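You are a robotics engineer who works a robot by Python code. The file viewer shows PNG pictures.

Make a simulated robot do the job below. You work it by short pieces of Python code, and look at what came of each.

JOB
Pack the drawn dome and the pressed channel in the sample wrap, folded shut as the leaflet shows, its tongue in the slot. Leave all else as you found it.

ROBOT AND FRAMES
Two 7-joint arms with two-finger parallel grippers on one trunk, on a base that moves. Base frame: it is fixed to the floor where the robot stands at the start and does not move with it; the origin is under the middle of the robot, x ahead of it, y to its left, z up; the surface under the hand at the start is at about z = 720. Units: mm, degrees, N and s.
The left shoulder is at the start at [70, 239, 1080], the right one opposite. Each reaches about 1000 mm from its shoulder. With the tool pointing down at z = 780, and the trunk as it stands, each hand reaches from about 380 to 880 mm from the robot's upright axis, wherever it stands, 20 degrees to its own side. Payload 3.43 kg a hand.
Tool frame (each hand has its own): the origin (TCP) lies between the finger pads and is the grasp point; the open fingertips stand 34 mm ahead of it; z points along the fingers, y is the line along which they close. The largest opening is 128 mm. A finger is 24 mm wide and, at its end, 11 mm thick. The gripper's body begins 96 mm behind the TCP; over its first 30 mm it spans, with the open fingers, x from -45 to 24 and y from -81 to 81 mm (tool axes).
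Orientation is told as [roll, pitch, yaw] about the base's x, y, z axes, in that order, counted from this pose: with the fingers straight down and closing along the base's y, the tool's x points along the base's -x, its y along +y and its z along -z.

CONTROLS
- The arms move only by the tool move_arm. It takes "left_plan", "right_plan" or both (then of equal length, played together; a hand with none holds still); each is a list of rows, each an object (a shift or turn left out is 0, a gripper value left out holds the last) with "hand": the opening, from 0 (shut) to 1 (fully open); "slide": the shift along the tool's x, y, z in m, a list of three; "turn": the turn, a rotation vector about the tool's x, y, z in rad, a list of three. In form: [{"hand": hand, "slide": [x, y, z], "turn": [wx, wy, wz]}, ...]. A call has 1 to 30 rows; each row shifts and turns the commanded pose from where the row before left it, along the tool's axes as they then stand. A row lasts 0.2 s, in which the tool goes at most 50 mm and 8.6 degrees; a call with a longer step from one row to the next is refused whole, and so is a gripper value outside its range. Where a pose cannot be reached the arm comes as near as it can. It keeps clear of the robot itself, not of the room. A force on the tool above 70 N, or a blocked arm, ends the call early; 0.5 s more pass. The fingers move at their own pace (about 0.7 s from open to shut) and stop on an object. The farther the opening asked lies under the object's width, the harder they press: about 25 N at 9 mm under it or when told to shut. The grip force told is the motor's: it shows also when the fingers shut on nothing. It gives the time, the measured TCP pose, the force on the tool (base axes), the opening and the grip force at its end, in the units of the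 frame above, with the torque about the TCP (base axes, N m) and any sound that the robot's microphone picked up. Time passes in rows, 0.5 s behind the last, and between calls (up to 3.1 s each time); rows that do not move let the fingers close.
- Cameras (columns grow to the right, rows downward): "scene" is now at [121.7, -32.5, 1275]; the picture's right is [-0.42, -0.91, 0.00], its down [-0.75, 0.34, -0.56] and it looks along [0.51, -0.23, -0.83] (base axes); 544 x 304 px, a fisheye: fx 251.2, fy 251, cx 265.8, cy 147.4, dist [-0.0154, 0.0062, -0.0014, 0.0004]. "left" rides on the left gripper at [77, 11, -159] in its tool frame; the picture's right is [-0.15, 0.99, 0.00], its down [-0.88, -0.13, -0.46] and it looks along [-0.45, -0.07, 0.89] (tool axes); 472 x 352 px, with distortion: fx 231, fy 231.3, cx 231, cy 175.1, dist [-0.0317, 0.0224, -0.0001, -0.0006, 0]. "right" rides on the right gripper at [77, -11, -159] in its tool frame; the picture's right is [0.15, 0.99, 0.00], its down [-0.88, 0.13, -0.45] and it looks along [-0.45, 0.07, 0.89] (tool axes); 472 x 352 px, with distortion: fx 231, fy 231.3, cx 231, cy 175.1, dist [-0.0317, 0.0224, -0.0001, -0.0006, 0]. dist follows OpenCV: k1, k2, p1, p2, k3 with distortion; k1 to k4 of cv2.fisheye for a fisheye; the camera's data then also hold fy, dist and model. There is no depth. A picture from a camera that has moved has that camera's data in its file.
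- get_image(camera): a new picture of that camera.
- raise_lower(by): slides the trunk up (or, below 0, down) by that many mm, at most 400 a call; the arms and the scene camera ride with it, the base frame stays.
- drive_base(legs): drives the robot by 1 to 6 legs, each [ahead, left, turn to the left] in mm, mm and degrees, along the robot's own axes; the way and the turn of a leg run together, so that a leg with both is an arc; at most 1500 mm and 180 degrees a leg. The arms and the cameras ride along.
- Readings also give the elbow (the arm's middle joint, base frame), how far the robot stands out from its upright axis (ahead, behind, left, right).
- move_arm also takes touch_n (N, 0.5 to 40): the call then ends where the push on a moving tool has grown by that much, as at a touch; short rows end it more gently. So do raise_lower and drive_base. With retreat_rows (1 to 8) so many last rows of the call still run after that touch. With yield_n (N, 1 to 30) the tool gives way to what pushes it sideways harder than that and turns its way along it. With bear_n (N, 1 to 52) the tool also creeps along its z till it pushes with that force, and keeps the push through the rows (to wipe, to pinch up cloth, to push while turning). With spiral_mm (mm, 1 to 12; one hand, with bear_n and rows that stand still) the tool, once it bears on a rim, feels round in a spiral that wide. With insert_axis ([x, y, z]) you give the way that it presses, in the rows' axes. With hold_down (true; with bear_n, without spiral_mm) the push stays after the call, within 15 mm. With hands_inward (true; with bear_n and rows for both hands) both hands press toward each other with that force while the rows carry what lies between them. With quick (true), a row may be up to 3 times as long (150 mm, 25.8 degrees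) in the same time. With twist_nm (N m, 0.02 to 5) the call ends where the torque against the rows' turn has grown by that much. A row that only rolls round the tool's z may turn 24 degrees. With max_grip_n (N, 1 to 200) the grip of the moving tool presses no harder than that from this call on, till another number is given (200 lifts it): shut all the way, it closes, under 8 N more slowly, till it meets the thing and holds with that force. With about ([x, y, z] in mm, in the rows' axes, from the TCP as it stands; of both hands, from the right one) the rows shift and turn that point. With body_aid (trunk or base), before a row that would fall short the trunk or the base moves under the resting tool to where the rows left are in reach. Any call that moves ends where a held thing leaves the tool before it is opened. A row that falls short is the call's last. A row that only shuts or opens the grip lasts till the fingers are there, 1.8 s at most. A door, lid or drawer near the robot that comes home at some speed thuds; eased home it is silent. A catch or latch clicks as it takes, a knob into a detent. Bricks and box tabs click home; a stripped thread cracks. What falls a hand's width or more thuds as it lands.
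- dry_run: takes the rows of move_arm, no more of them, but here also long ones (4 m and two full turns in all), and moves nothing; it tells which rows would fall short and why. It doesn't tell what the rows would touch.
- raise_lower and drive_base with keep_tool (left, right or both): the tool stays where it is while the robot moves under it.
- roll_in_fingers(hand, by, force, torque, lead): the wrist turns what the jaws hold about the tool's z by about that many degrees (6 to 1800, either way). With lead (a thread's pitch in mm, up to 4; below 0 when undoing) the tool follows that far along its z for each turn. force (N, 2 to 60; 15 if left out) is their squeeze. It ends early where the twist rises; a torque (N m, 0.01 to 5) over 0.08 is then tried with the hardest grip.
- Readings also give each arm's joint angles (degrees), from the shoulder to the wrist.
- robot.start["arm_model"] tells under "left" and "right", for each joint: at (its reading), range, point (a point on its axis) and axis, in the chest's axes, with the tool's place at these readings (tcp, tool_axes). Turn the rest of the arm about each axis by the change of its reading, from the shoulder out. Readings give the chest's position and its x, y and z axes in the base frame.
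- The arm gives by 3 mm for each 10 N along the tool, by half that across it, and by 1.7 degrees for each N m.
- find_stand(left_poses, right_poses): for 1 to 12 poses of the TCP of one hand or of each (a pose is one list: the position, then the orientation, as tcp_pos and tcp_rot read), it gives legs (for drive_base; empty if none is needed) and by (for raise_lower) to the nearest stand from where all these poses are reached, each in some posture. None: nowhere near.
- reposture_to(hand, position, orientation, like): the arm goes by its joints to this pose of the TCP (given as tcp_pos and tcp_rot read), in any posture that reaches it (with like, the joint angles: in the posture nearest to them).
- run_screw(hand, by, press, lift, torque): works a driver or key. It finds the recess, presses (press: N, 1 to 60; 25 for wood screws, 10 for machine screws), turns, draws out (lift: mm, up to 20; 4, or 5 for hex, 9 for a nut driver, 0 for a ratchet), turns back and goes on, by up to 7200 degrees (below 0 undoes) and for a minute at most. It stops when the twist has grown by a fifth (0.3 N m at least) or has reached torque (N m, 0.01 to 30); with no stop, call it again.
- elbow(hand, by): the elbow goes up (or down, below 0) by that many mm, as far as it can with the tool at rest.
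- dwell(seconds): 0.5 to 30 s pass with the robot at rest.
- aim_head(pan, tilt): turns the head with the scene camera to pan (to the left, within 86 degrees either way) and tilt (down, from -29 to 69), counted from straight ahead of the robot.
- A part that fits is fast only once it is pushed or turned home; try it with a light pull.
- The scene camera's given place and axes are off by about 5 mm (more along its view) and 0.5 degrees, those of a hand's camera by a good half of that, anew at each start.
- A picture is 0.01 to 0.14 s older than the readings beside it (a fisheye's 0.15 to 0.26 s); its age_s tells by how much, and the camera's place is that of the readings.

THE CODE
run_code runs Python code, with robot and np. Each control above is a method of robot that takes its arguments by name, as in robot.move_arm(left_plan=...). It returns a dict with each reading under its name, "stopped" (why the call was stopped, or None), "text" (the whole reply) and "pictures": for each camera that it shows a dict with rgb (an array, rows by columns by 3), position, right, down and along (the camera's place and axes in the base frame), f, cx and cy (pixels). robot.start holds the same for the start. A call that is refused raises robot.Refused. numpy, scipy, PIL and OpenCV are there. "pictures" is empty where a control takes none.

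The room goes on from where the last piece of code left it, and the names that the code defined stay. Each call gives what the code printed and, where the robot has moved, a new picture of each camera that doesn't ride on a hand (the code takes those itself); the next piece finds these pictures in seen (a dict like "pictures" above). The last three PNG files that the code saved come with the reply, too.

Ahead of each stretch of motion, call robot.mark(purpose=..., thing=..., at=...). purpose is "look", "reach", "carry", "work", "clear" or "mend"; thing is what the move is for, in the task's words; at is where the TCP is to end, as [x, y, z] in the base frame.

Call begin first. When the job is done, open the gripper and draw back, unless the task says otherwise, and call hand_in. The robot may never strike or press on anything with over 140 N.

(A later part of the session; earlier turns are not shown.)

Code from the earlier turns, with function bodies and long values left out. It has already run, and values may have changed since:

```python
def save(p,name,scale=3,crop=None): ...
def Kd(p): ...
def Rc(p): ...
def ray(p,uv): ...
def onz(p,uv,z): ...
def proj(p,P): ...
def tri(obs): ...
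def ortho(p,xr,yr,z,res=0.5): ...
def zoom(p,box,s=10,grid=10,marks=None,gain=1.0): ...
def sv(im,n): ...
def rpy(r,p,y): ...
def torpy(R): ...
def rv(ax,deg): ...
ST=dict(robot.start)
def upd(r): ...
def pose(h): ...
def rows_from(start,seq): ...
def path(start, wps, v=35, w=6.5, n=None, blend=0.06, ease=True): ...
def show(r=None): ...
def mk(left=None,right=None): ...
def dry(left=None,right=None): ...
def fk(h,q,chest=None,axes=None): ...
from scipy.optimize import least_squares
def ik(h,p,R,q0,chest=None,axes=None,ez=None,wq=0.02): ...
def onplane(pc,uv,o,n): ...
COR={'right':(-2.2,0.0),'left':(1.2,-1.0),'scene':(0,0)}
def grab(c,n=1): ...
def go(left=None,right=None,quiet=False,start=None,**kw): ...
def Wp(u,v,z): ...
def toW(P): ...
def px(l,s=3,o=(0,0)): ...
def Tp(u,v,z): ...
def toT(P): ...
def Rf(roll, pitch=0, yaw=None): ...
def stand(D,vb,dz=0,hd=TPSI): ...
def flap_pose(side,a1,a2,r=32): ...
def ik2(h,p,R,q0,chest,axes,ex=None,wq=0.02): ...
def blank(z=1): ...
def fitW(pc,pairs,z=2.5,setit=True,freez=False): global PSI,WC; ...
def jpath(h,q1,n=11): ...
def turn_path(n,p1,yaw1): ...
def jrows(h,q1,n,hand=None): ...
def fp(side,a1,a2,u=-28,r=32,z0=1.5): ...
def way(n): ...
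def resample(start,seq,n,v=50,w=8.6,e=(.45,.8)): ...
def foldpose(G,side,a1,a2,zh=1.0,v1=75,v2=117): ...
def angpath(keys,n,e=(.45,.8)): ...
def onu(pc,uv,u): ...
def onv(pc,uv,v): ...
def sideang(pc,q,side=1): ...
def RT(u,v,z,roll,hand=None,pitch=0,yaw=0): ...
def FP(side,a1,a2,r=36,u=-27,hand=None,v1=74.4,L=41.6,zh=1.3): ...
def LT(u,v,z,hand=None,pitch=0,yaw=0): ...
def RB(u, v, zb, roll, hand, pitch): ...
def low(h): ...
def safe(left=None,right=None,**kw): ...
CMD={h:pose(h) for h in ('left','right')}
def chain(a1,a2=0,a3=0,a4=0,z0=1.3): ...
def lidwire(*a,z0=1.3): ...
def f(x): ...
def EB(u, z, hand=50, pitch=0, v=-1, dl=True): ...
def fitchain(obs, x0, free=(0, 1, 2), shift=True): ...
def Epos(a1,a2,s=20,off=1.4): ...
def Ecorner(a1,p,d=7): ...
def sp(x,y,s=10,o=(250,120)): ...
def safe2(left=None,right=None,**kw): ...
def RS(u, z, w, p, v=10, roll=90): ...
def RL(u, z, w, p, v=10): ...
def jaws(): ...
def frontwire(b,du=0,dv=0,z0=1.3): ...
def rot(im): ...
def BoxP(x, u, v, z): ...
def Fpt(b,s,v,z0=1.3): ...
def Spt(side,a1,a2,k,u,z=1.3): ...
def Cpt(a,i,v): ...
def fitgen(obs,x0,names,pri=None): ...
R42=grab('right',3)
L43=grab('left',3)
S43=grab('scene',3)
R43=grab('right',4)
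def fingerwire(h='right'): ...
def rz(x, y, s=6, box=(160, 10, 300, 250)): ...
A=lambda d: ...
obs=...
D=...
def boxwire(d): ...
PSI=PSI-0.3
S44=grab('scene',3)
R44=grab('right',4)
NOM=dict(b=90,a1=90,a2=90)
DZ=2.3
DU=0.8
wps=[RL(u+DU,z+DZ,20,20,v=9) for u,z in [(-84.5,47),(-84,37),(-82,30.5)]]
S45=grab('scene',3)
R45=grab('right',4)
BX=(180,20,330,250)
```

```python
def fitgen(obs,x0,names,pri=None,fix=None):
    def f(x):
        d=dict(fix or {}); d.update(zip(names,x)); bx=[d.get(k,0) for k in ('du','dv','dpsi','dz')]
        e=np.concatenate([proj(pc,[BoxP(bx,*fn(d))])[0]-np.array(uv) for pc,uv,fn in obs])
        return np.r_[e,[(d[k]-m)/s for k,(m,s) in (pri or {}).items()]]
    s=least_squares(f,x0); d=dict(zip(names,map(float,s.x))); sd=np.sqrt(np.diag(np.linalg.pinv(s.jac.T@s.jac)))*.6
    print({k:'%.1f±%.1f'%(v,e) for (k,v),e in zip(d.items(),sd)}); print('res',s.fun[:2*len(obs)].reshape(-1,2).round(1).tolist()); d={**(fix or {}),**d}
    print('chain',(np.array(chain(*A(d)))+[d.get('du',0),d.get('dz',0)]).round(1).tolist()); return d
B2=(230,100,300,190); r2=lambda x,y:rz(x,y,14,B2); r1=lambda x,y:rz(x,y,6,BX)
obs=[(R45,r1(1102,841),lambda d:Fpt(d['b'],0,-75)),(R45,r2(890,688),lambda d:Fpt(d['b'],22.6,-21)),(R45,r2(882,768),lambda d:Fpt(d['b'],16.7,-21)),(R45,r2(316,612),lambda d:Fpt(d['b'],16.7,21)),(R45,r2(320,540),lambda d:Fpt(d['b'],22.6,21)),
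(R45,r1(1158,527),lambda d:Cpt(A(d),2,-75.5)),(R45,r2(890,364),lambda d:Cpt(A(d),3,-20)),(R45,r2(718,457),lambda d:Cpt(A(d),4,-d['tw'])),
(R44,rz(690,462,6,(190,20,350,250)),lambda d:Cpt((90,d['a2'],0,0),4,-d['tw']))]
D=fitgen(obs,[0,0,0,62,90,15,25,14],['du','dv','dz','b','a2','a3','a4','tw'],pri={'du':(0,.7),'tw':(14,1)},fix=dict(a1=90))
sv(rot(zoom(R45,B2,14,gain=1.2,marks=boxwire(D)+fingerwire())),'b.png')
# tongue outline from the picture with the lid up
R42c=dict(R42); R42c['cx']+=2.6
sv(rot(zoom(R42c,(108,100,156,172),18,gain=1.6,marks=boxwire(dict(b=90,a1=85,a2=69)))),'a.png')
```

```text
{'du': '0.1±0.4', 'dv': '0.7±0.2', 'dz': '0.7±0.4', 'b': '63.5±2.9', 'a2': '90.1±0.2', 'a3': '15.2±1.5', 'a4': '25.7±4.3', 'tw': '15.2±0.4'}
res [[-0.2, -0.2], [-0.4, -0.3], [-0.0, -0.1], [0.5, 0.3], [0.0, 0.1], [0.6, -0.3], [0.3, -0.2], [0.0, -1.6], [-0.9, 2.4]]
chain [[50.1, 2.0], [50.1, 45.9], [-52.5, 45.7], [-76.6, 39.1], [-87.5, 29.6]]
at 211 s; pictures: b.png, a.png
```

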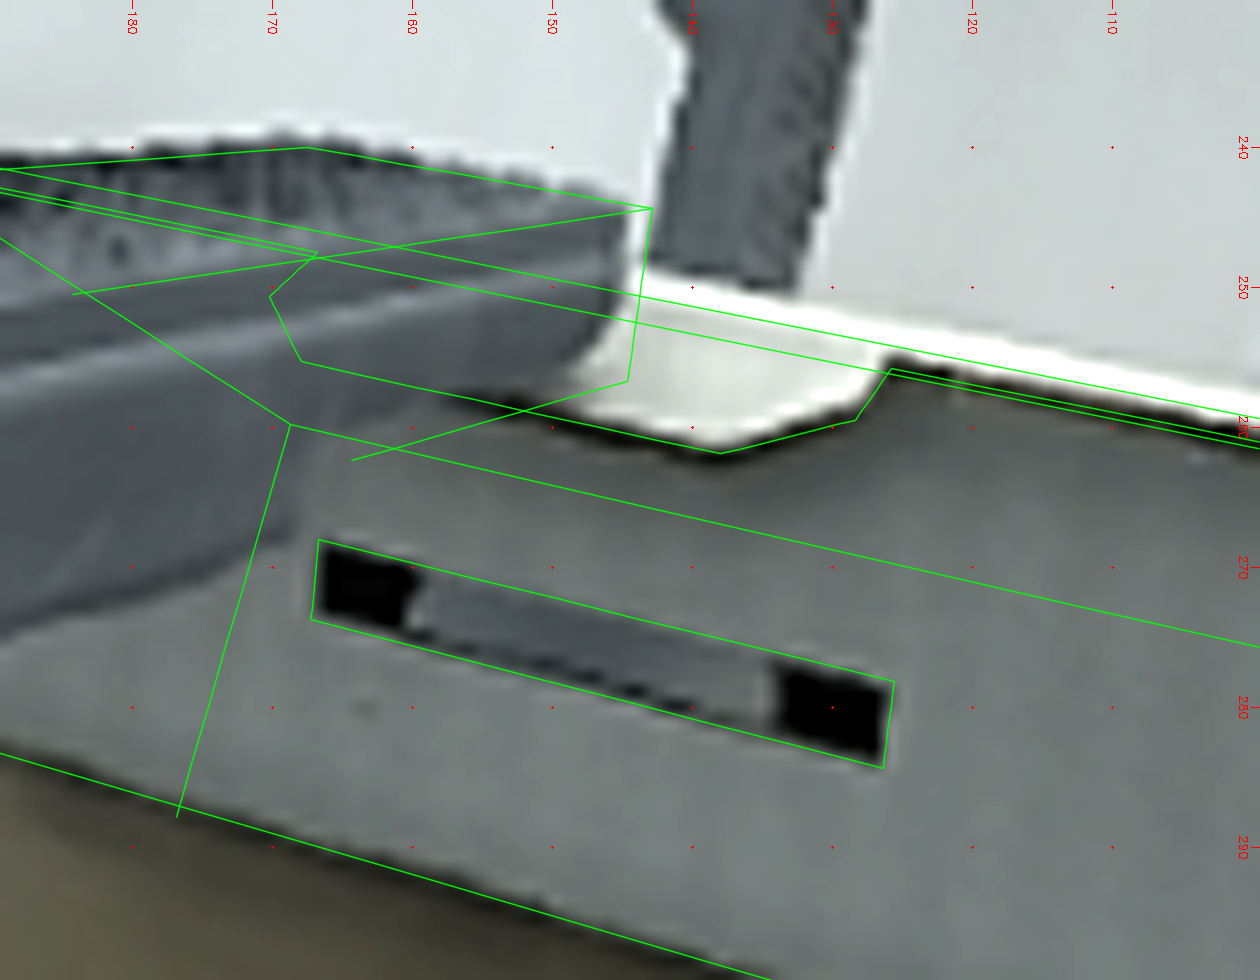

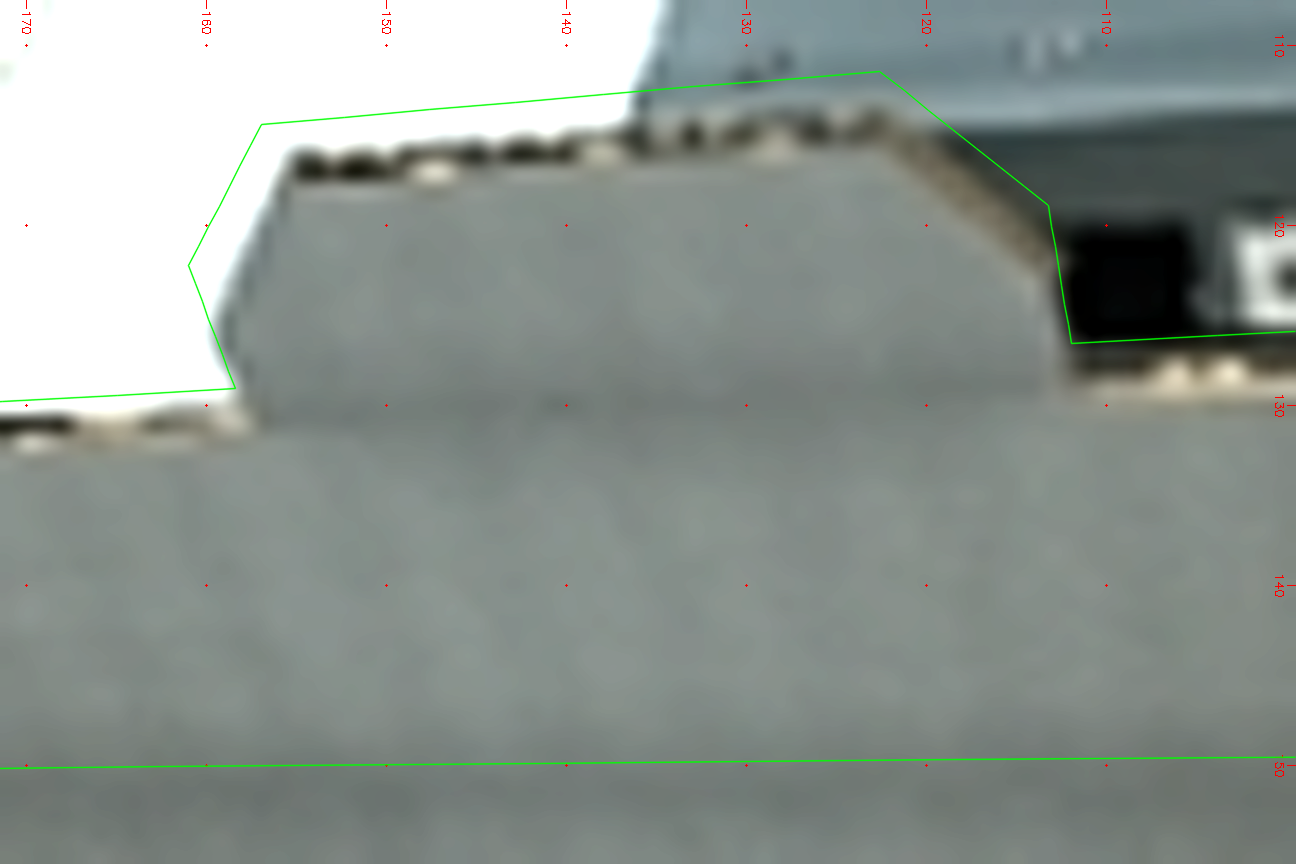

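```python
wps=[RS(u+0.8,z+1.0,20,20,v=9) for u,z in [(-84,38.5),(-81,34),(-77,31),(-73,30.5)]]
robot.mark(purpose='work',thing='sample wrap tongue',at=[float(x) for x in wps[-1][0]])
r=safe2(right=path(CMD['right'],wps,v=4,w=5,blend=0.04),touch_n=7)
print(low('left'), jaws())
R46=grab('right',4); B2=(210,100,280,190)
sv(rot(zoom(R46,BX,6,gain=1.2)),'a.png'); sv(rot(zoom(R46,B2,14,gain=1.2)),'b.png')
```

```text
right meas-summed cmd [-0.1 -1.  -2.5] [-0.3  0.1  0.2]
t 212.9 stopped: None | chest [-289.8, -411.8, 1059.2] base [-292.4, -415.7, 8.2]
left [263.8, -362.5, 800.2] [-0.1, -1.4, 10.9] F [1.6, 0.9, 20.0] T [0.09, 0.22, -0.01] w 49.8 g 0.2 
    q [103.6, 9.7, -111.4, 98.8, 99.6, -69.4, 87.8] elbow [152.3, -62.8, 1147.1]
right [114.8, -380.8, 746.8] [-109.8, 0.3, 100.7] F [-2.5, -0.4, 0.7] T [0.01, -0.03, -0.01] w 19.9 g 0.1 
    q [0.0, 20.5, -70.7, 118.5, -101.1, -68.6, -2.5] elbow [-161.7, -756.8, 645.2]
    ["right joints allow a turn about the tool's z of: [170.0, -190.0]"]
[[ 31.1 -26.1  46. ]
 [ 30.7  23.7  45.9]] {'Lc': array([-68.7,   8.1,  18.6]), 'S': array([-72.4,   8.2,  29. ]), 'K': array([-79.2,   8.2,  47.7])}
at 213 s; pictures: scene, a.png, b.png
```

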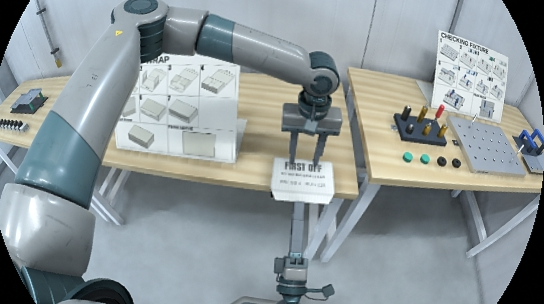

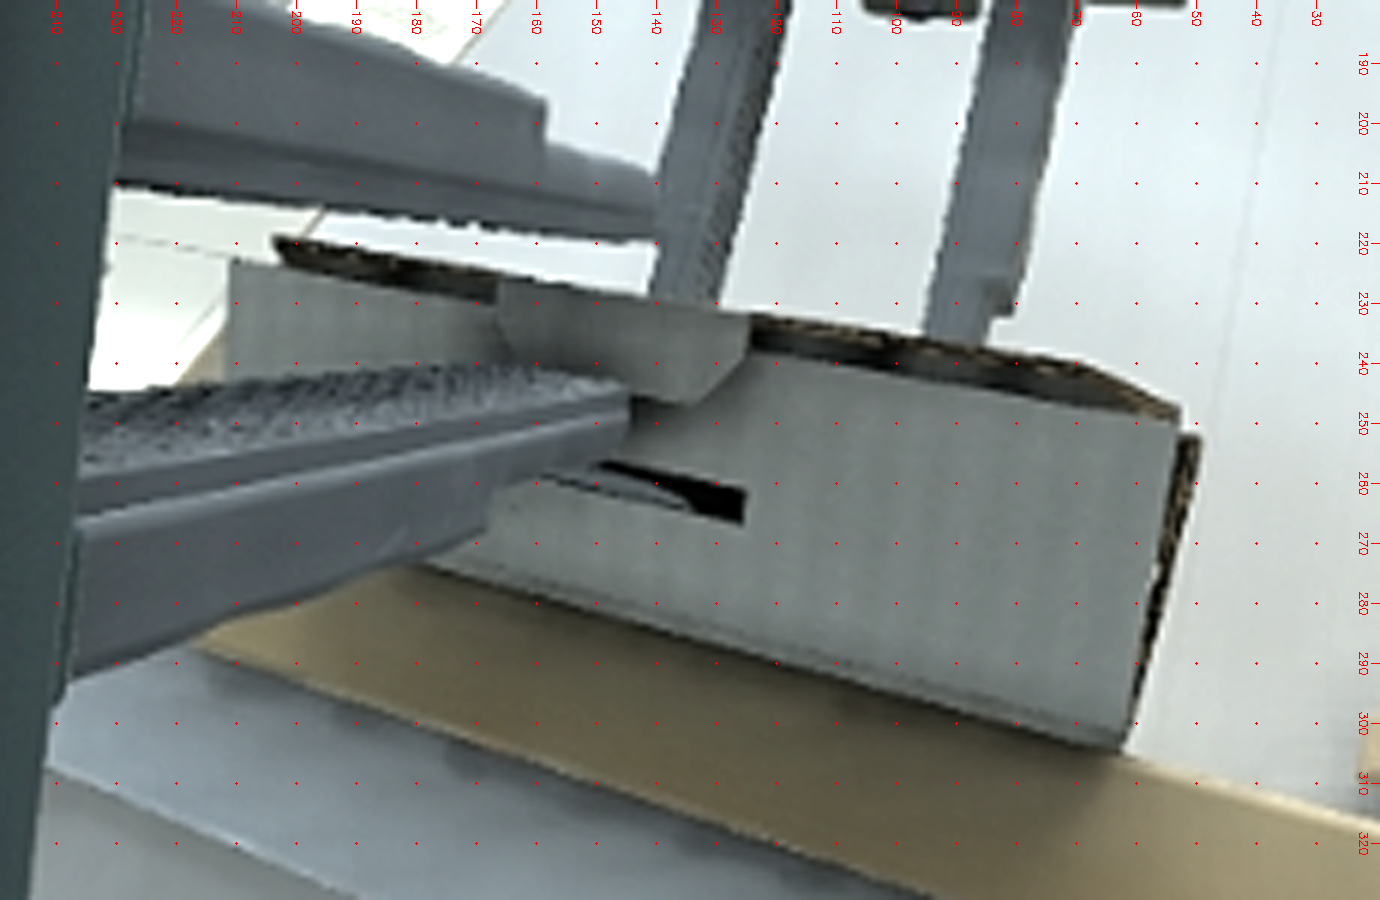

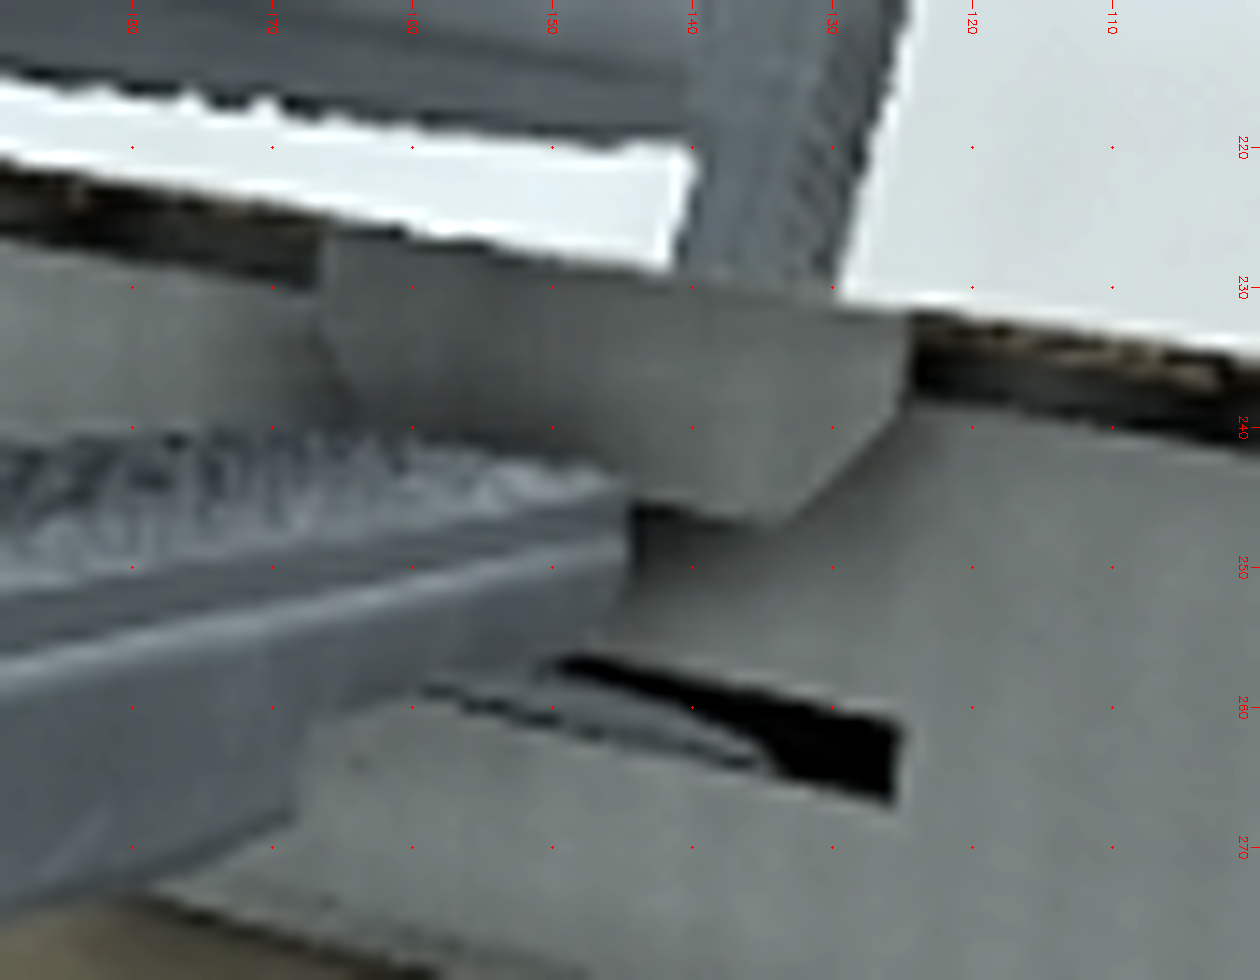

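```python
wps=[RS(u+0.3,z+2.5,w,20,v=9) for u,z,w in [(-70,32.5,18),(-64,35,13),(-56,37,12.5)]]
wps=[(a,b,h) for (a,b,_),h in zip(wps,[20,12.5,12.5])]
robot.mark(purpose='work',thing='sample wrap tongue',at=[float(x) for x in wps[-1][0]])
pa=path(CMD['right'],wps,v=2.6,w=5,blend=0.04); print([x[2] for x in pa])
r=safe2(right=pa,touch_n=8)
print(low('left'), jaws())
R47=grab('right',4); B2=(205,100,275,190)
sv(rot(zoom(R47,BX,6,gain=1.2)),'a.png'); sv(rot(zoom(R47,B2,14,gain=1.5)),'b.png')
```

```text
[20, 20, 12.5, 12.5, 12.5, 12.5, 12.5, 12.5, 12.5, 12.5]
right meas-summed cmd [-3.  -1.7 -2. ] [-0.4  0.4  0.3]
t 215.2 stopped: None | chest [-289.7, -411.6, 1059.2] base [-292.4, -415.6, 8.2]
left [264.1, -362.8, 799.5] [-0.1, -1.4, 11.0] F [2.3, 1.2, 18.9] T [0.08, 0.15, -0.05] w 49.8 g 0.4 
    q [103.6, 9.6, -111.4, 98.8, 99.5, -69.4, 87.9] elbow [152.3, -62.8, 1147.1]
right [129.3, -378.3, 751.7] [-109.5, 0.3, 100.8] F [-3.3, -0.1, 0.3] T [-0.03, 0.05, 0.01] w 13.2 g 1.8 
    q [1.2, 20.0, -69.5, 118.5, -99.0, -67.3, -3.2] elbow [-154.7, -752.9, 647.2]
    ["right joints allow a turn about the tool's z of: [170.0, -190.0]"]
[[ 31.3 -26.5  45.3]
 [ 30.9  23.3  45.2]] {'Lc': array([-55.2,   8. ,  26.5]), 'S': array([-58.8,   8.1,  36.8]), 'K': array([-63.2,   8.1,  49.3])}
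at 215 s; pictures: scene, a.png, b.png
```

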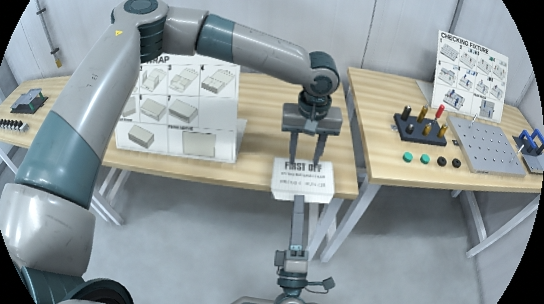

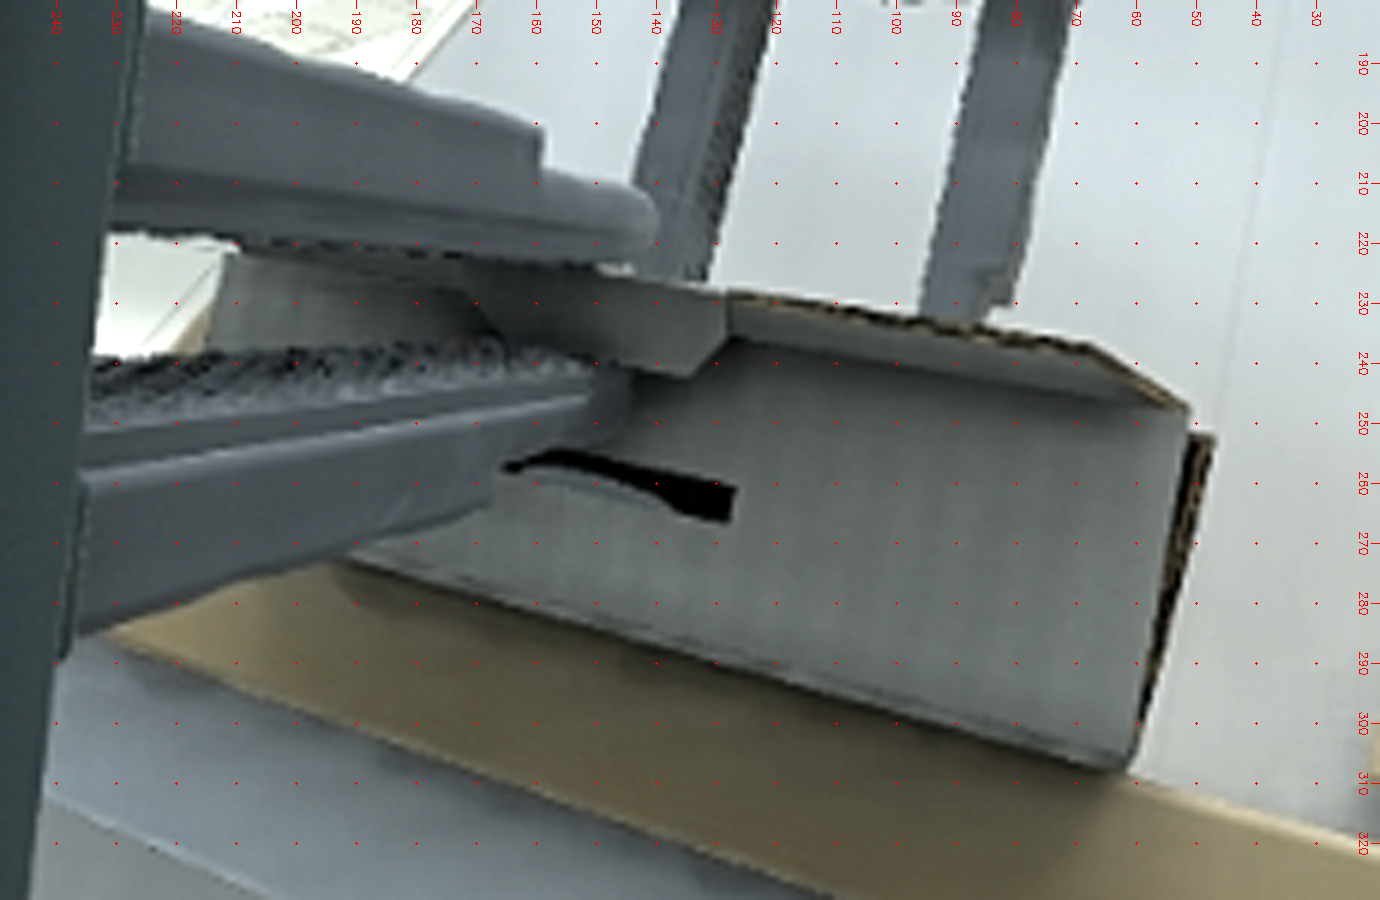

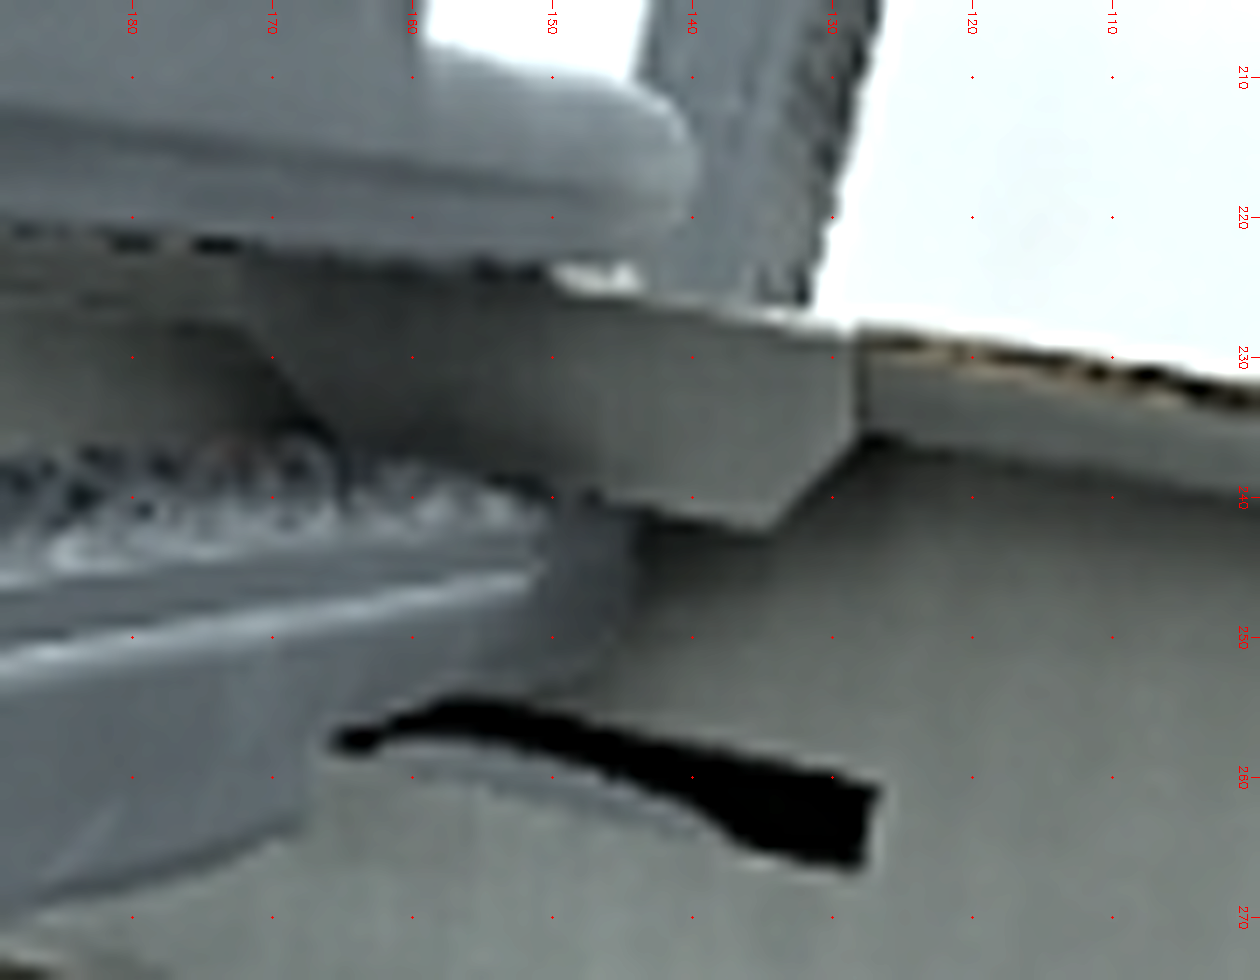

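```python
c=CMD['right']; eu=rv([0,0,1],PSI)@np.array([1.,0,0]); ez=np.array([0,0,1.])
pa=[(c[0]+eu*1.8,c[1],None),(c[0]+eu*3.5,c[1],None)]+[(c[0]+eu*3.5,c[1],4)]*2
robot.mark(purpose='work',thing='sample wrap tongue',at=[float(x) for x in pa[-1][0]])
r=safe2(right=pa)
print(low('left'), jaws())
R48=grab('right',4); S48=grab('scene',3)
sv(rot(zoom(R48,BX,6,gain=1.2,marks=boxwire(dict(b=90,a1=90,a2=90,a3=15,a4=165,dz=.5,dv=.7)))),'a.png'); sv(rot(zoom(R48,B2,14,gain=1.5)),'b.png'); sv(zoom(S48,(250,130,360,230),10),'c.png')
```

```text
right meas-summed cmd [0. 0. 0.] [0. 0. 0.]
t 216.4 stopped: stopped in row 3 (right hand): the held thing left the tool; the commanded pose is now the measured one | chest [-289.6, -411.7, 1059.2] base [-292.4, -415.7, 8.2]
left [263.9, -362.9, 799.5] [-0.1, -1.4, 11.0] F [1.3, 0.6, 19.8] T [0.08, 0.17, 0.03] w 49.8 g 0.4 
    q [103.6, 9.6, -111.4, 98.9, 99.5, -69.4, 88.0] elbow [150.4, -65.5, 1149.0]
right [134.9, -378.0, 752.0] [-109.6, 0.2, 100.7] F [-1.8, -0.3, -0.6] T [-0.03, 0.03, -0.03] w 14.1 g 0.4 
    q [1.6, 19.8, -69.1, 118.2, -98.7, -67.2, -3.1] elbow [-148.3, -749.9, 646.7]
    ["right joints allow a turn about the tool's z of: [170.0, -190.0]", 'stopped in row 3 (right hand): the held thing left the tool; the commanded pose is now the measured one']
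[[ 31.1 -26.6  45.3]
 [ 30.7  23.2  45.2]] {'Lc': array([-49.4,   7.2,  26.4]), 'S': array([-53.1,   7.3,  36.8]), 'K': array([-57.9,   7.3,  50. ])}
at 217 s; pictures: scene, a.png, b.png, c.png
```

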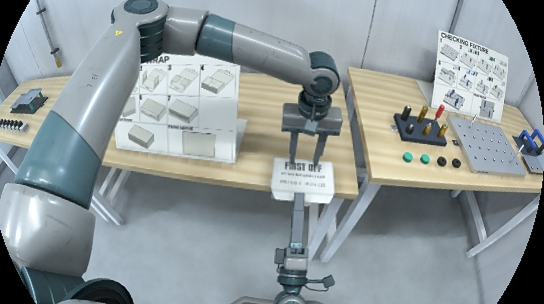

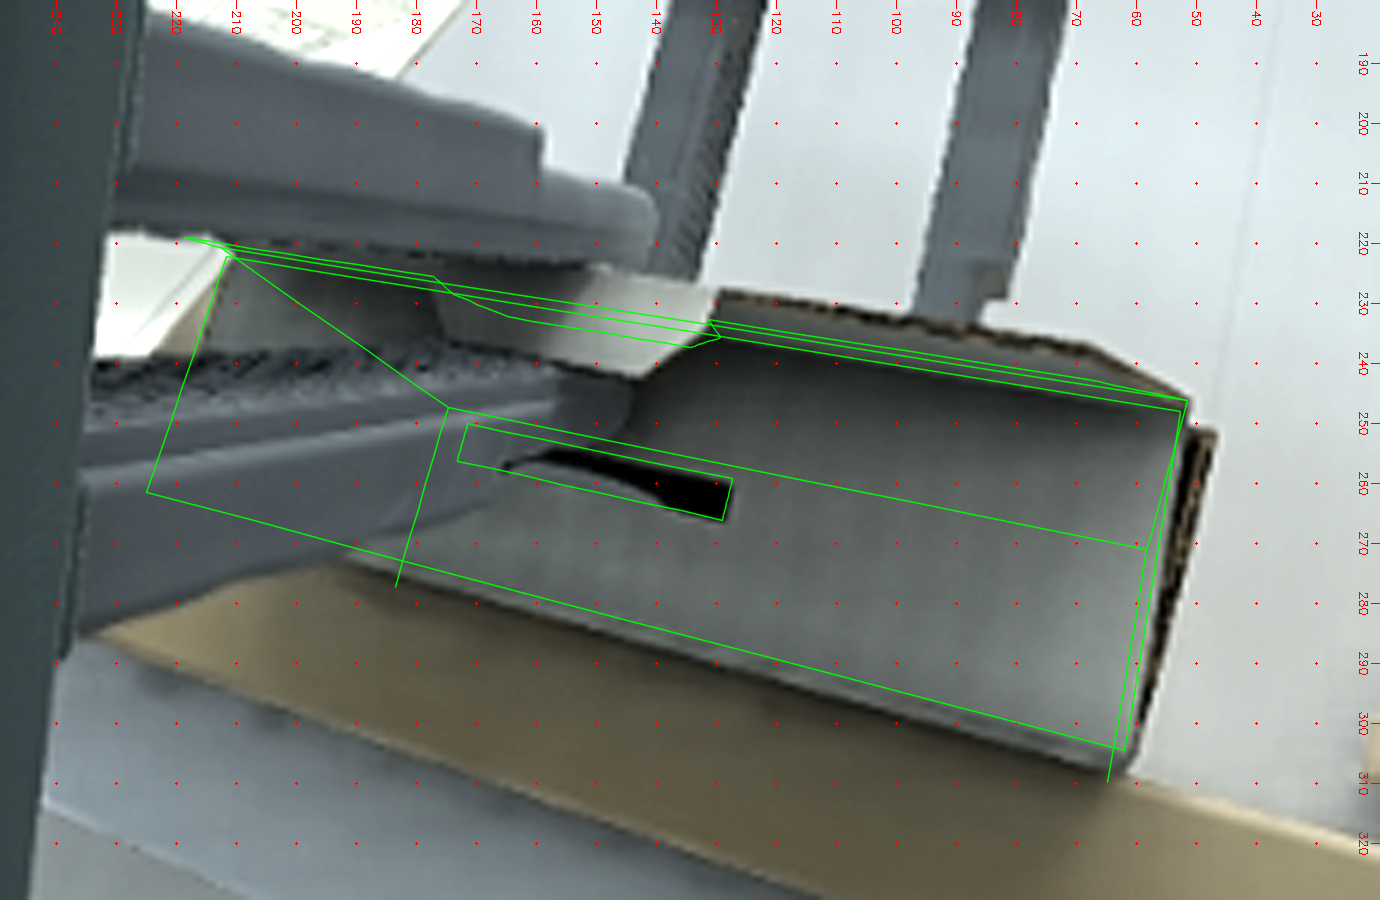

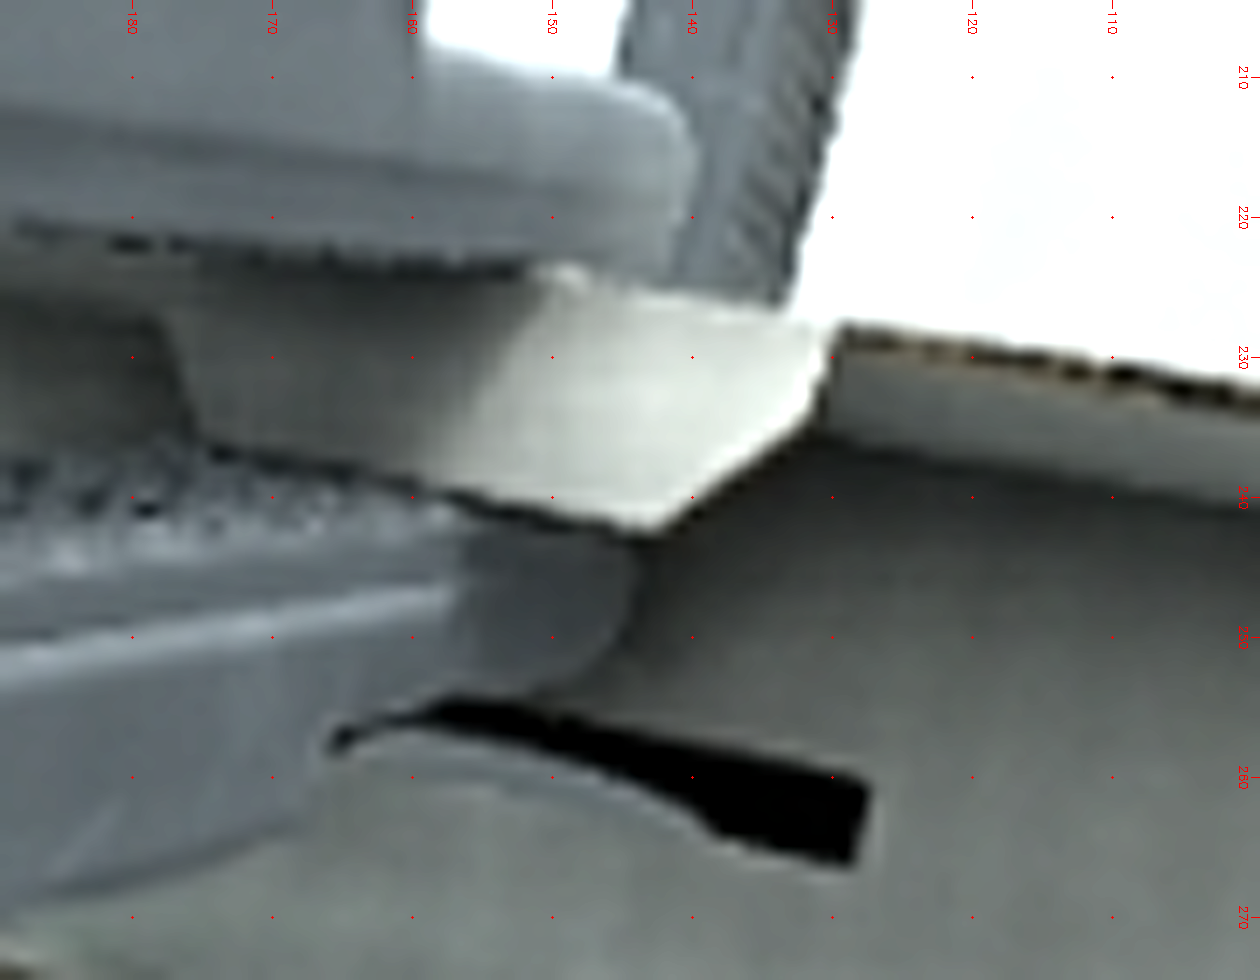

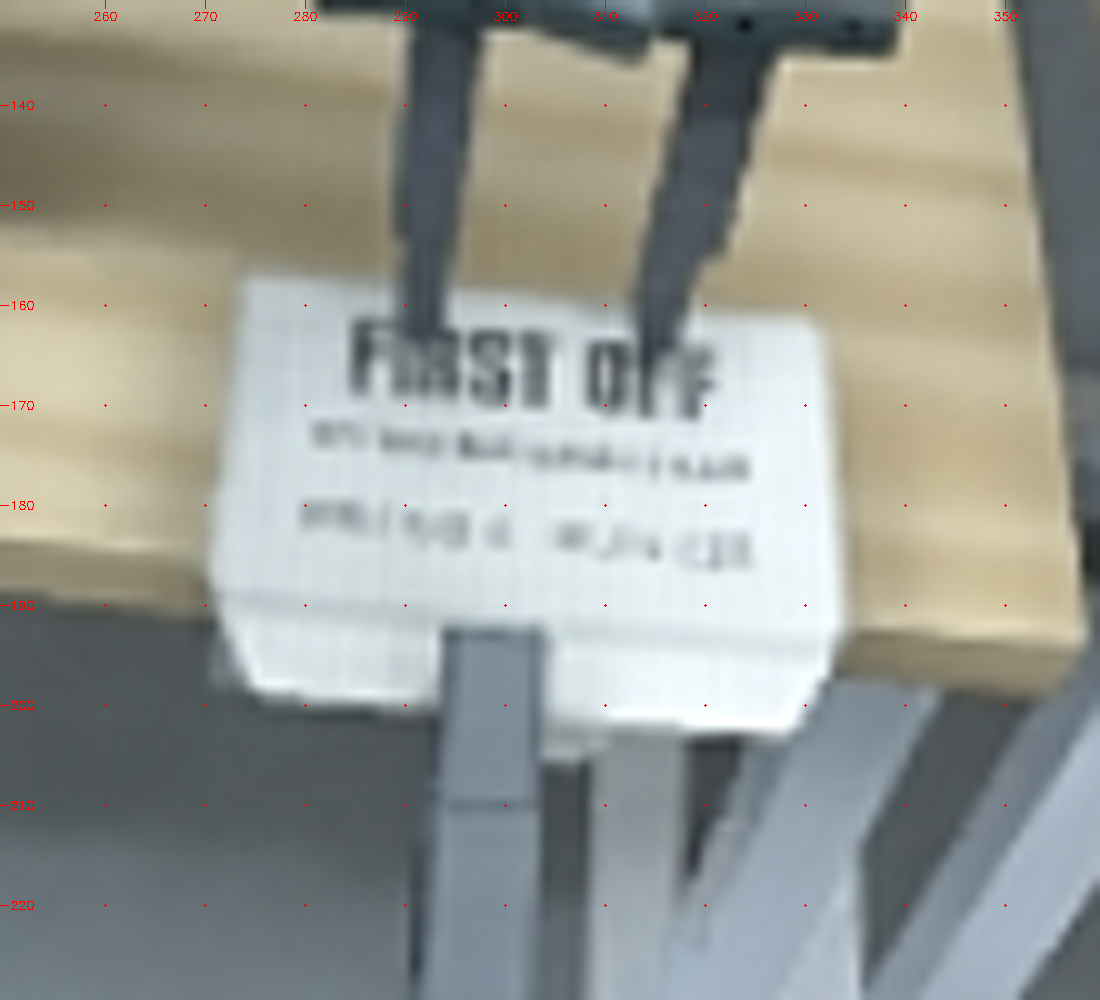

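```python
wps=[RS(u,z,22,20,v=8.5) for u,z in [(-54,33),(-70,26),(-86,24.5),(-87,35),(-78,34.5)]]
robot.mark(purpose='mend',thing='sample wrap tongue',at=[float(x) for x in wps[-1][0]])
pa=path(CMD['right'],wps,v=8,w=5,blend=0.03)
w2=[RS(u,z,w,20,v=9) for u,z,w in [(-70,34.5,20),(-64,37.5,13),(-54,39.3,12.5)]]
w2=[(a,b,h) for (a,b,_),h in zip(w2,[22,12.5,12.5])]
pb=path(wps[-1],w2,v=3.2,w=5,blend=0.04,ease=False); print(len(pa),[x[2] for x in pb])
r=safe2(right=pa+pb,max_grip_n=200)
print(low('left'), jaws())
R49=grab('right',4)
sv(rot(zoom(R49,BX,6,gain=1.2)),'a.png'); sv(rot(zoom(R49,B2,14,gain=1.5)),'b.png')
```

```text
9 [22, 22, 12.5, 12.5, 12.5, 12.5, 12.5, 12.5, 12.5]
right meas-summed cmd [-1.5  0.4  0.4] [-0.1 -0.   0. ]
t 220.8 stopped: None | chest [-289.7, -411.8, 1059.2] base [-292.4, -415.7, 8.2]
left [263.8, -363.1, 799.5] [-0.1, -1.4, 10.9] F [1.4, 0.0, 18.7] T [0.09, 0.23, -0.03] w 49.8 g 0.3 
    q [103.6, 9.6, -111.4, 98.9, 99.5, -69.4, 87.9] elbow [150.4, -65.5, 1149.0]
right [132.5, -375.9, 753.9] [-110.0, 0.1, 100.5] F [-1.5, -0.4, -0.9] T [0.01, 0.03, 0.01] w 13.1 g 0.6 
    q [0.9, 19.4, -68.6, 118.1, -99.6, -66.7, -2.9] elbow [-152.1, -744.7, 646.4]
    ["right joints allow a turn about the tool's z of: [170.0, -190.0]"]
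[[ 30.9 -26.7  45.3]
 [ 30.6  23.1  45.2]] {'Lc': array([-51.6,   9.6,  29. ]), 'S': array([-55.3,   9.6,  39.4]), 'K': array([-59.8,   9.7,  51.7])}
at 221 s; pictures: scene, a.png, b.png
```

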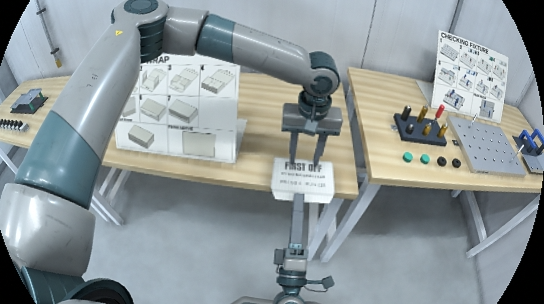

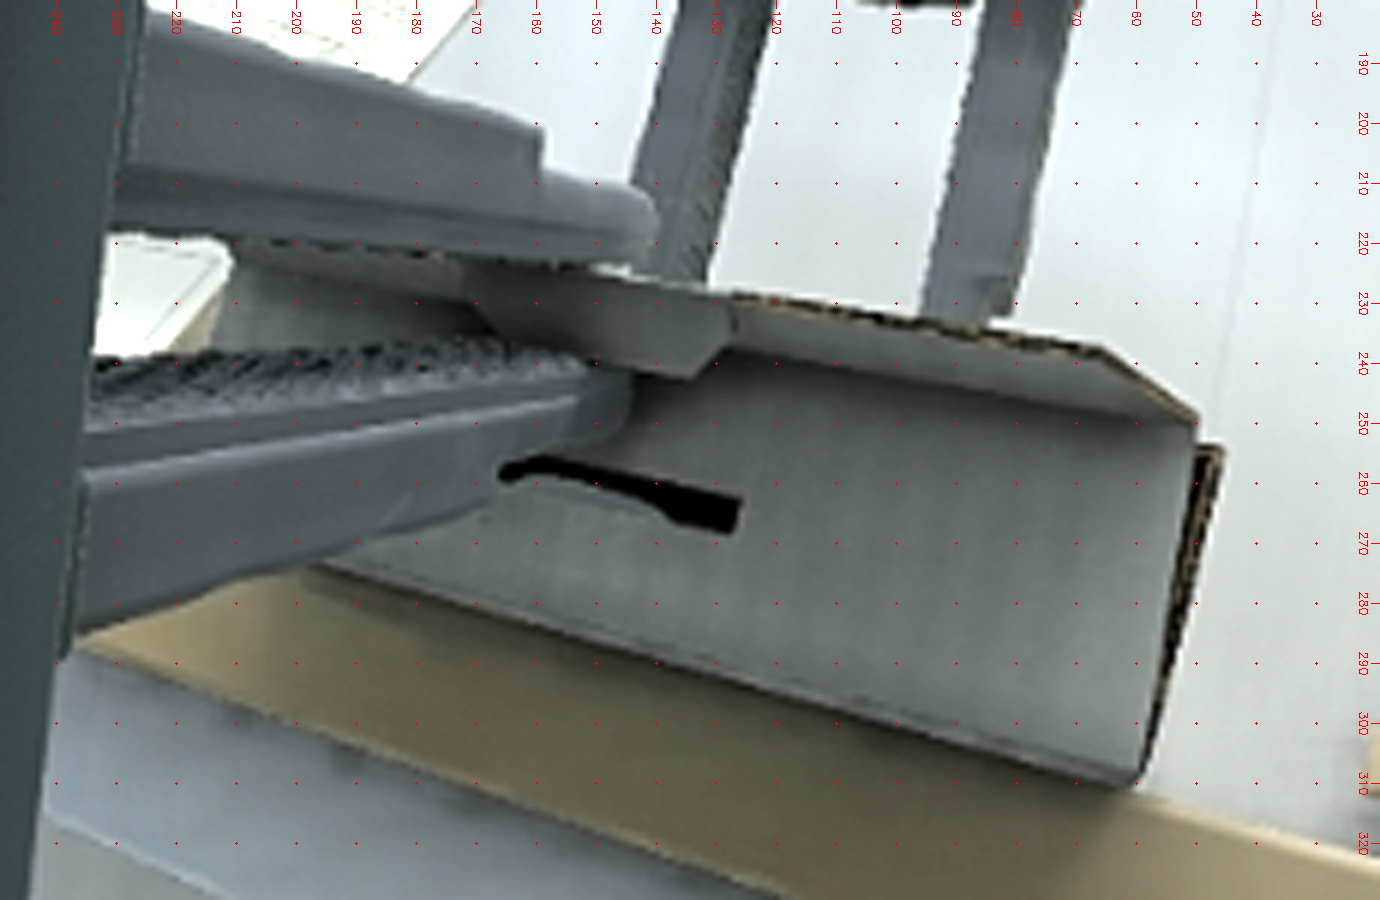

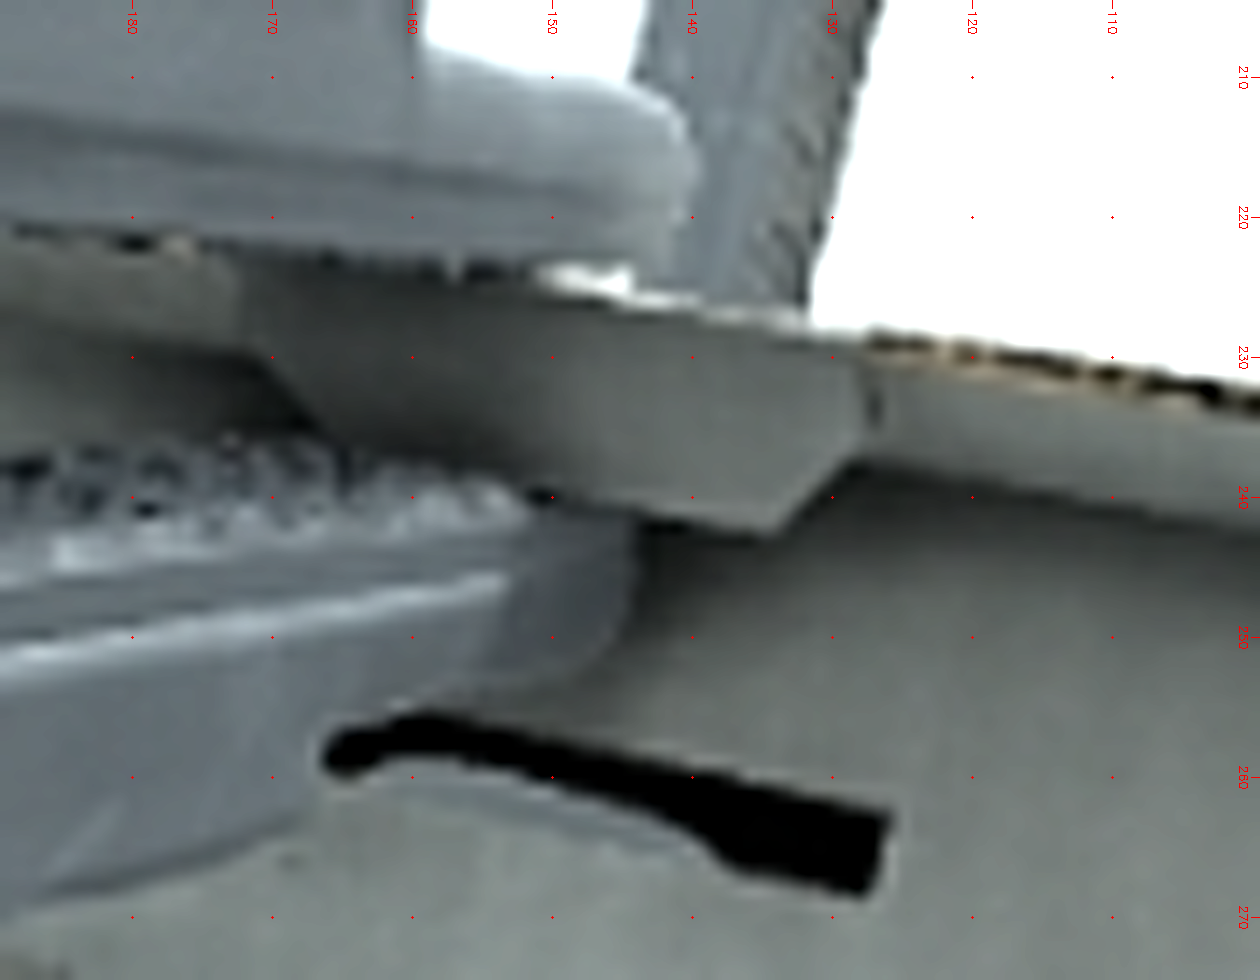

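```python
c=CMD['right']
pa=[(c[0]-ez*1.5+eu*.3,c[1],0),(c[0]-ez*3+eu*.6,c[1],0),(c[0]-ez*3+eu*.6,c[1],0)]
robot.mark(purpose='work',thing='sample wrap tongue',at=[float(x) for x in pa[-1][0]])
r=safe2(right=pa)
print(low('left'), jaws())
R50=grab('right',4)
sv(rot(zoom(R50,BX,6,gain=1.2)),'a.png'); sv(rot(zoom(R50,B2,14,gain=1.5)),'b.png')
```

```text
right meas-summed cmd [-0.7  0.3  1. ] [-0.1 -0.2  0. ]
t 221.6 stopped: None | chest [-290.0, -411.8, 1058.7] base [-292.4, -415.7, 8.2]
left [263.8, -363.1, 799.5] [-0.1, -1.4, 10.9] F [1.9, 1.2, 19.4] T [0.04, 0.15, -0.04] w 49.8 g 0.5 
    q [103.7, 9.6, -111.3, 98.9, 99.5, -69.4, 87.9] elbow [152.7, -63.0, 1146.7]
right [133.9, -375.8, 751.5] [-110.2, 0.1, 100.5] F [-3.4, -0.8, 2.1] T [0.01, -0.1, -0.04] w 11.7 g 23.5 
    q [1.6, 19.6, -69.3, 117.7, -99.6, -67.5, -2.5] elbow [-150.8, -747.9, 645.7]
    ["right joints allow a turn about the tool's z of: [170.0, -190.0]"]
[[ 30.9 -26.7  45.3]
 [ 30.6  23.1  45.2]] {'Lc': array([-50.4,   9.5,  27.4]), 'S': array([-54.2,   9.5,  37.7]), 'K': array([-58.2,   9.5,  48.7])}
at 222 s; pictures: scene, a.png, b.png
```

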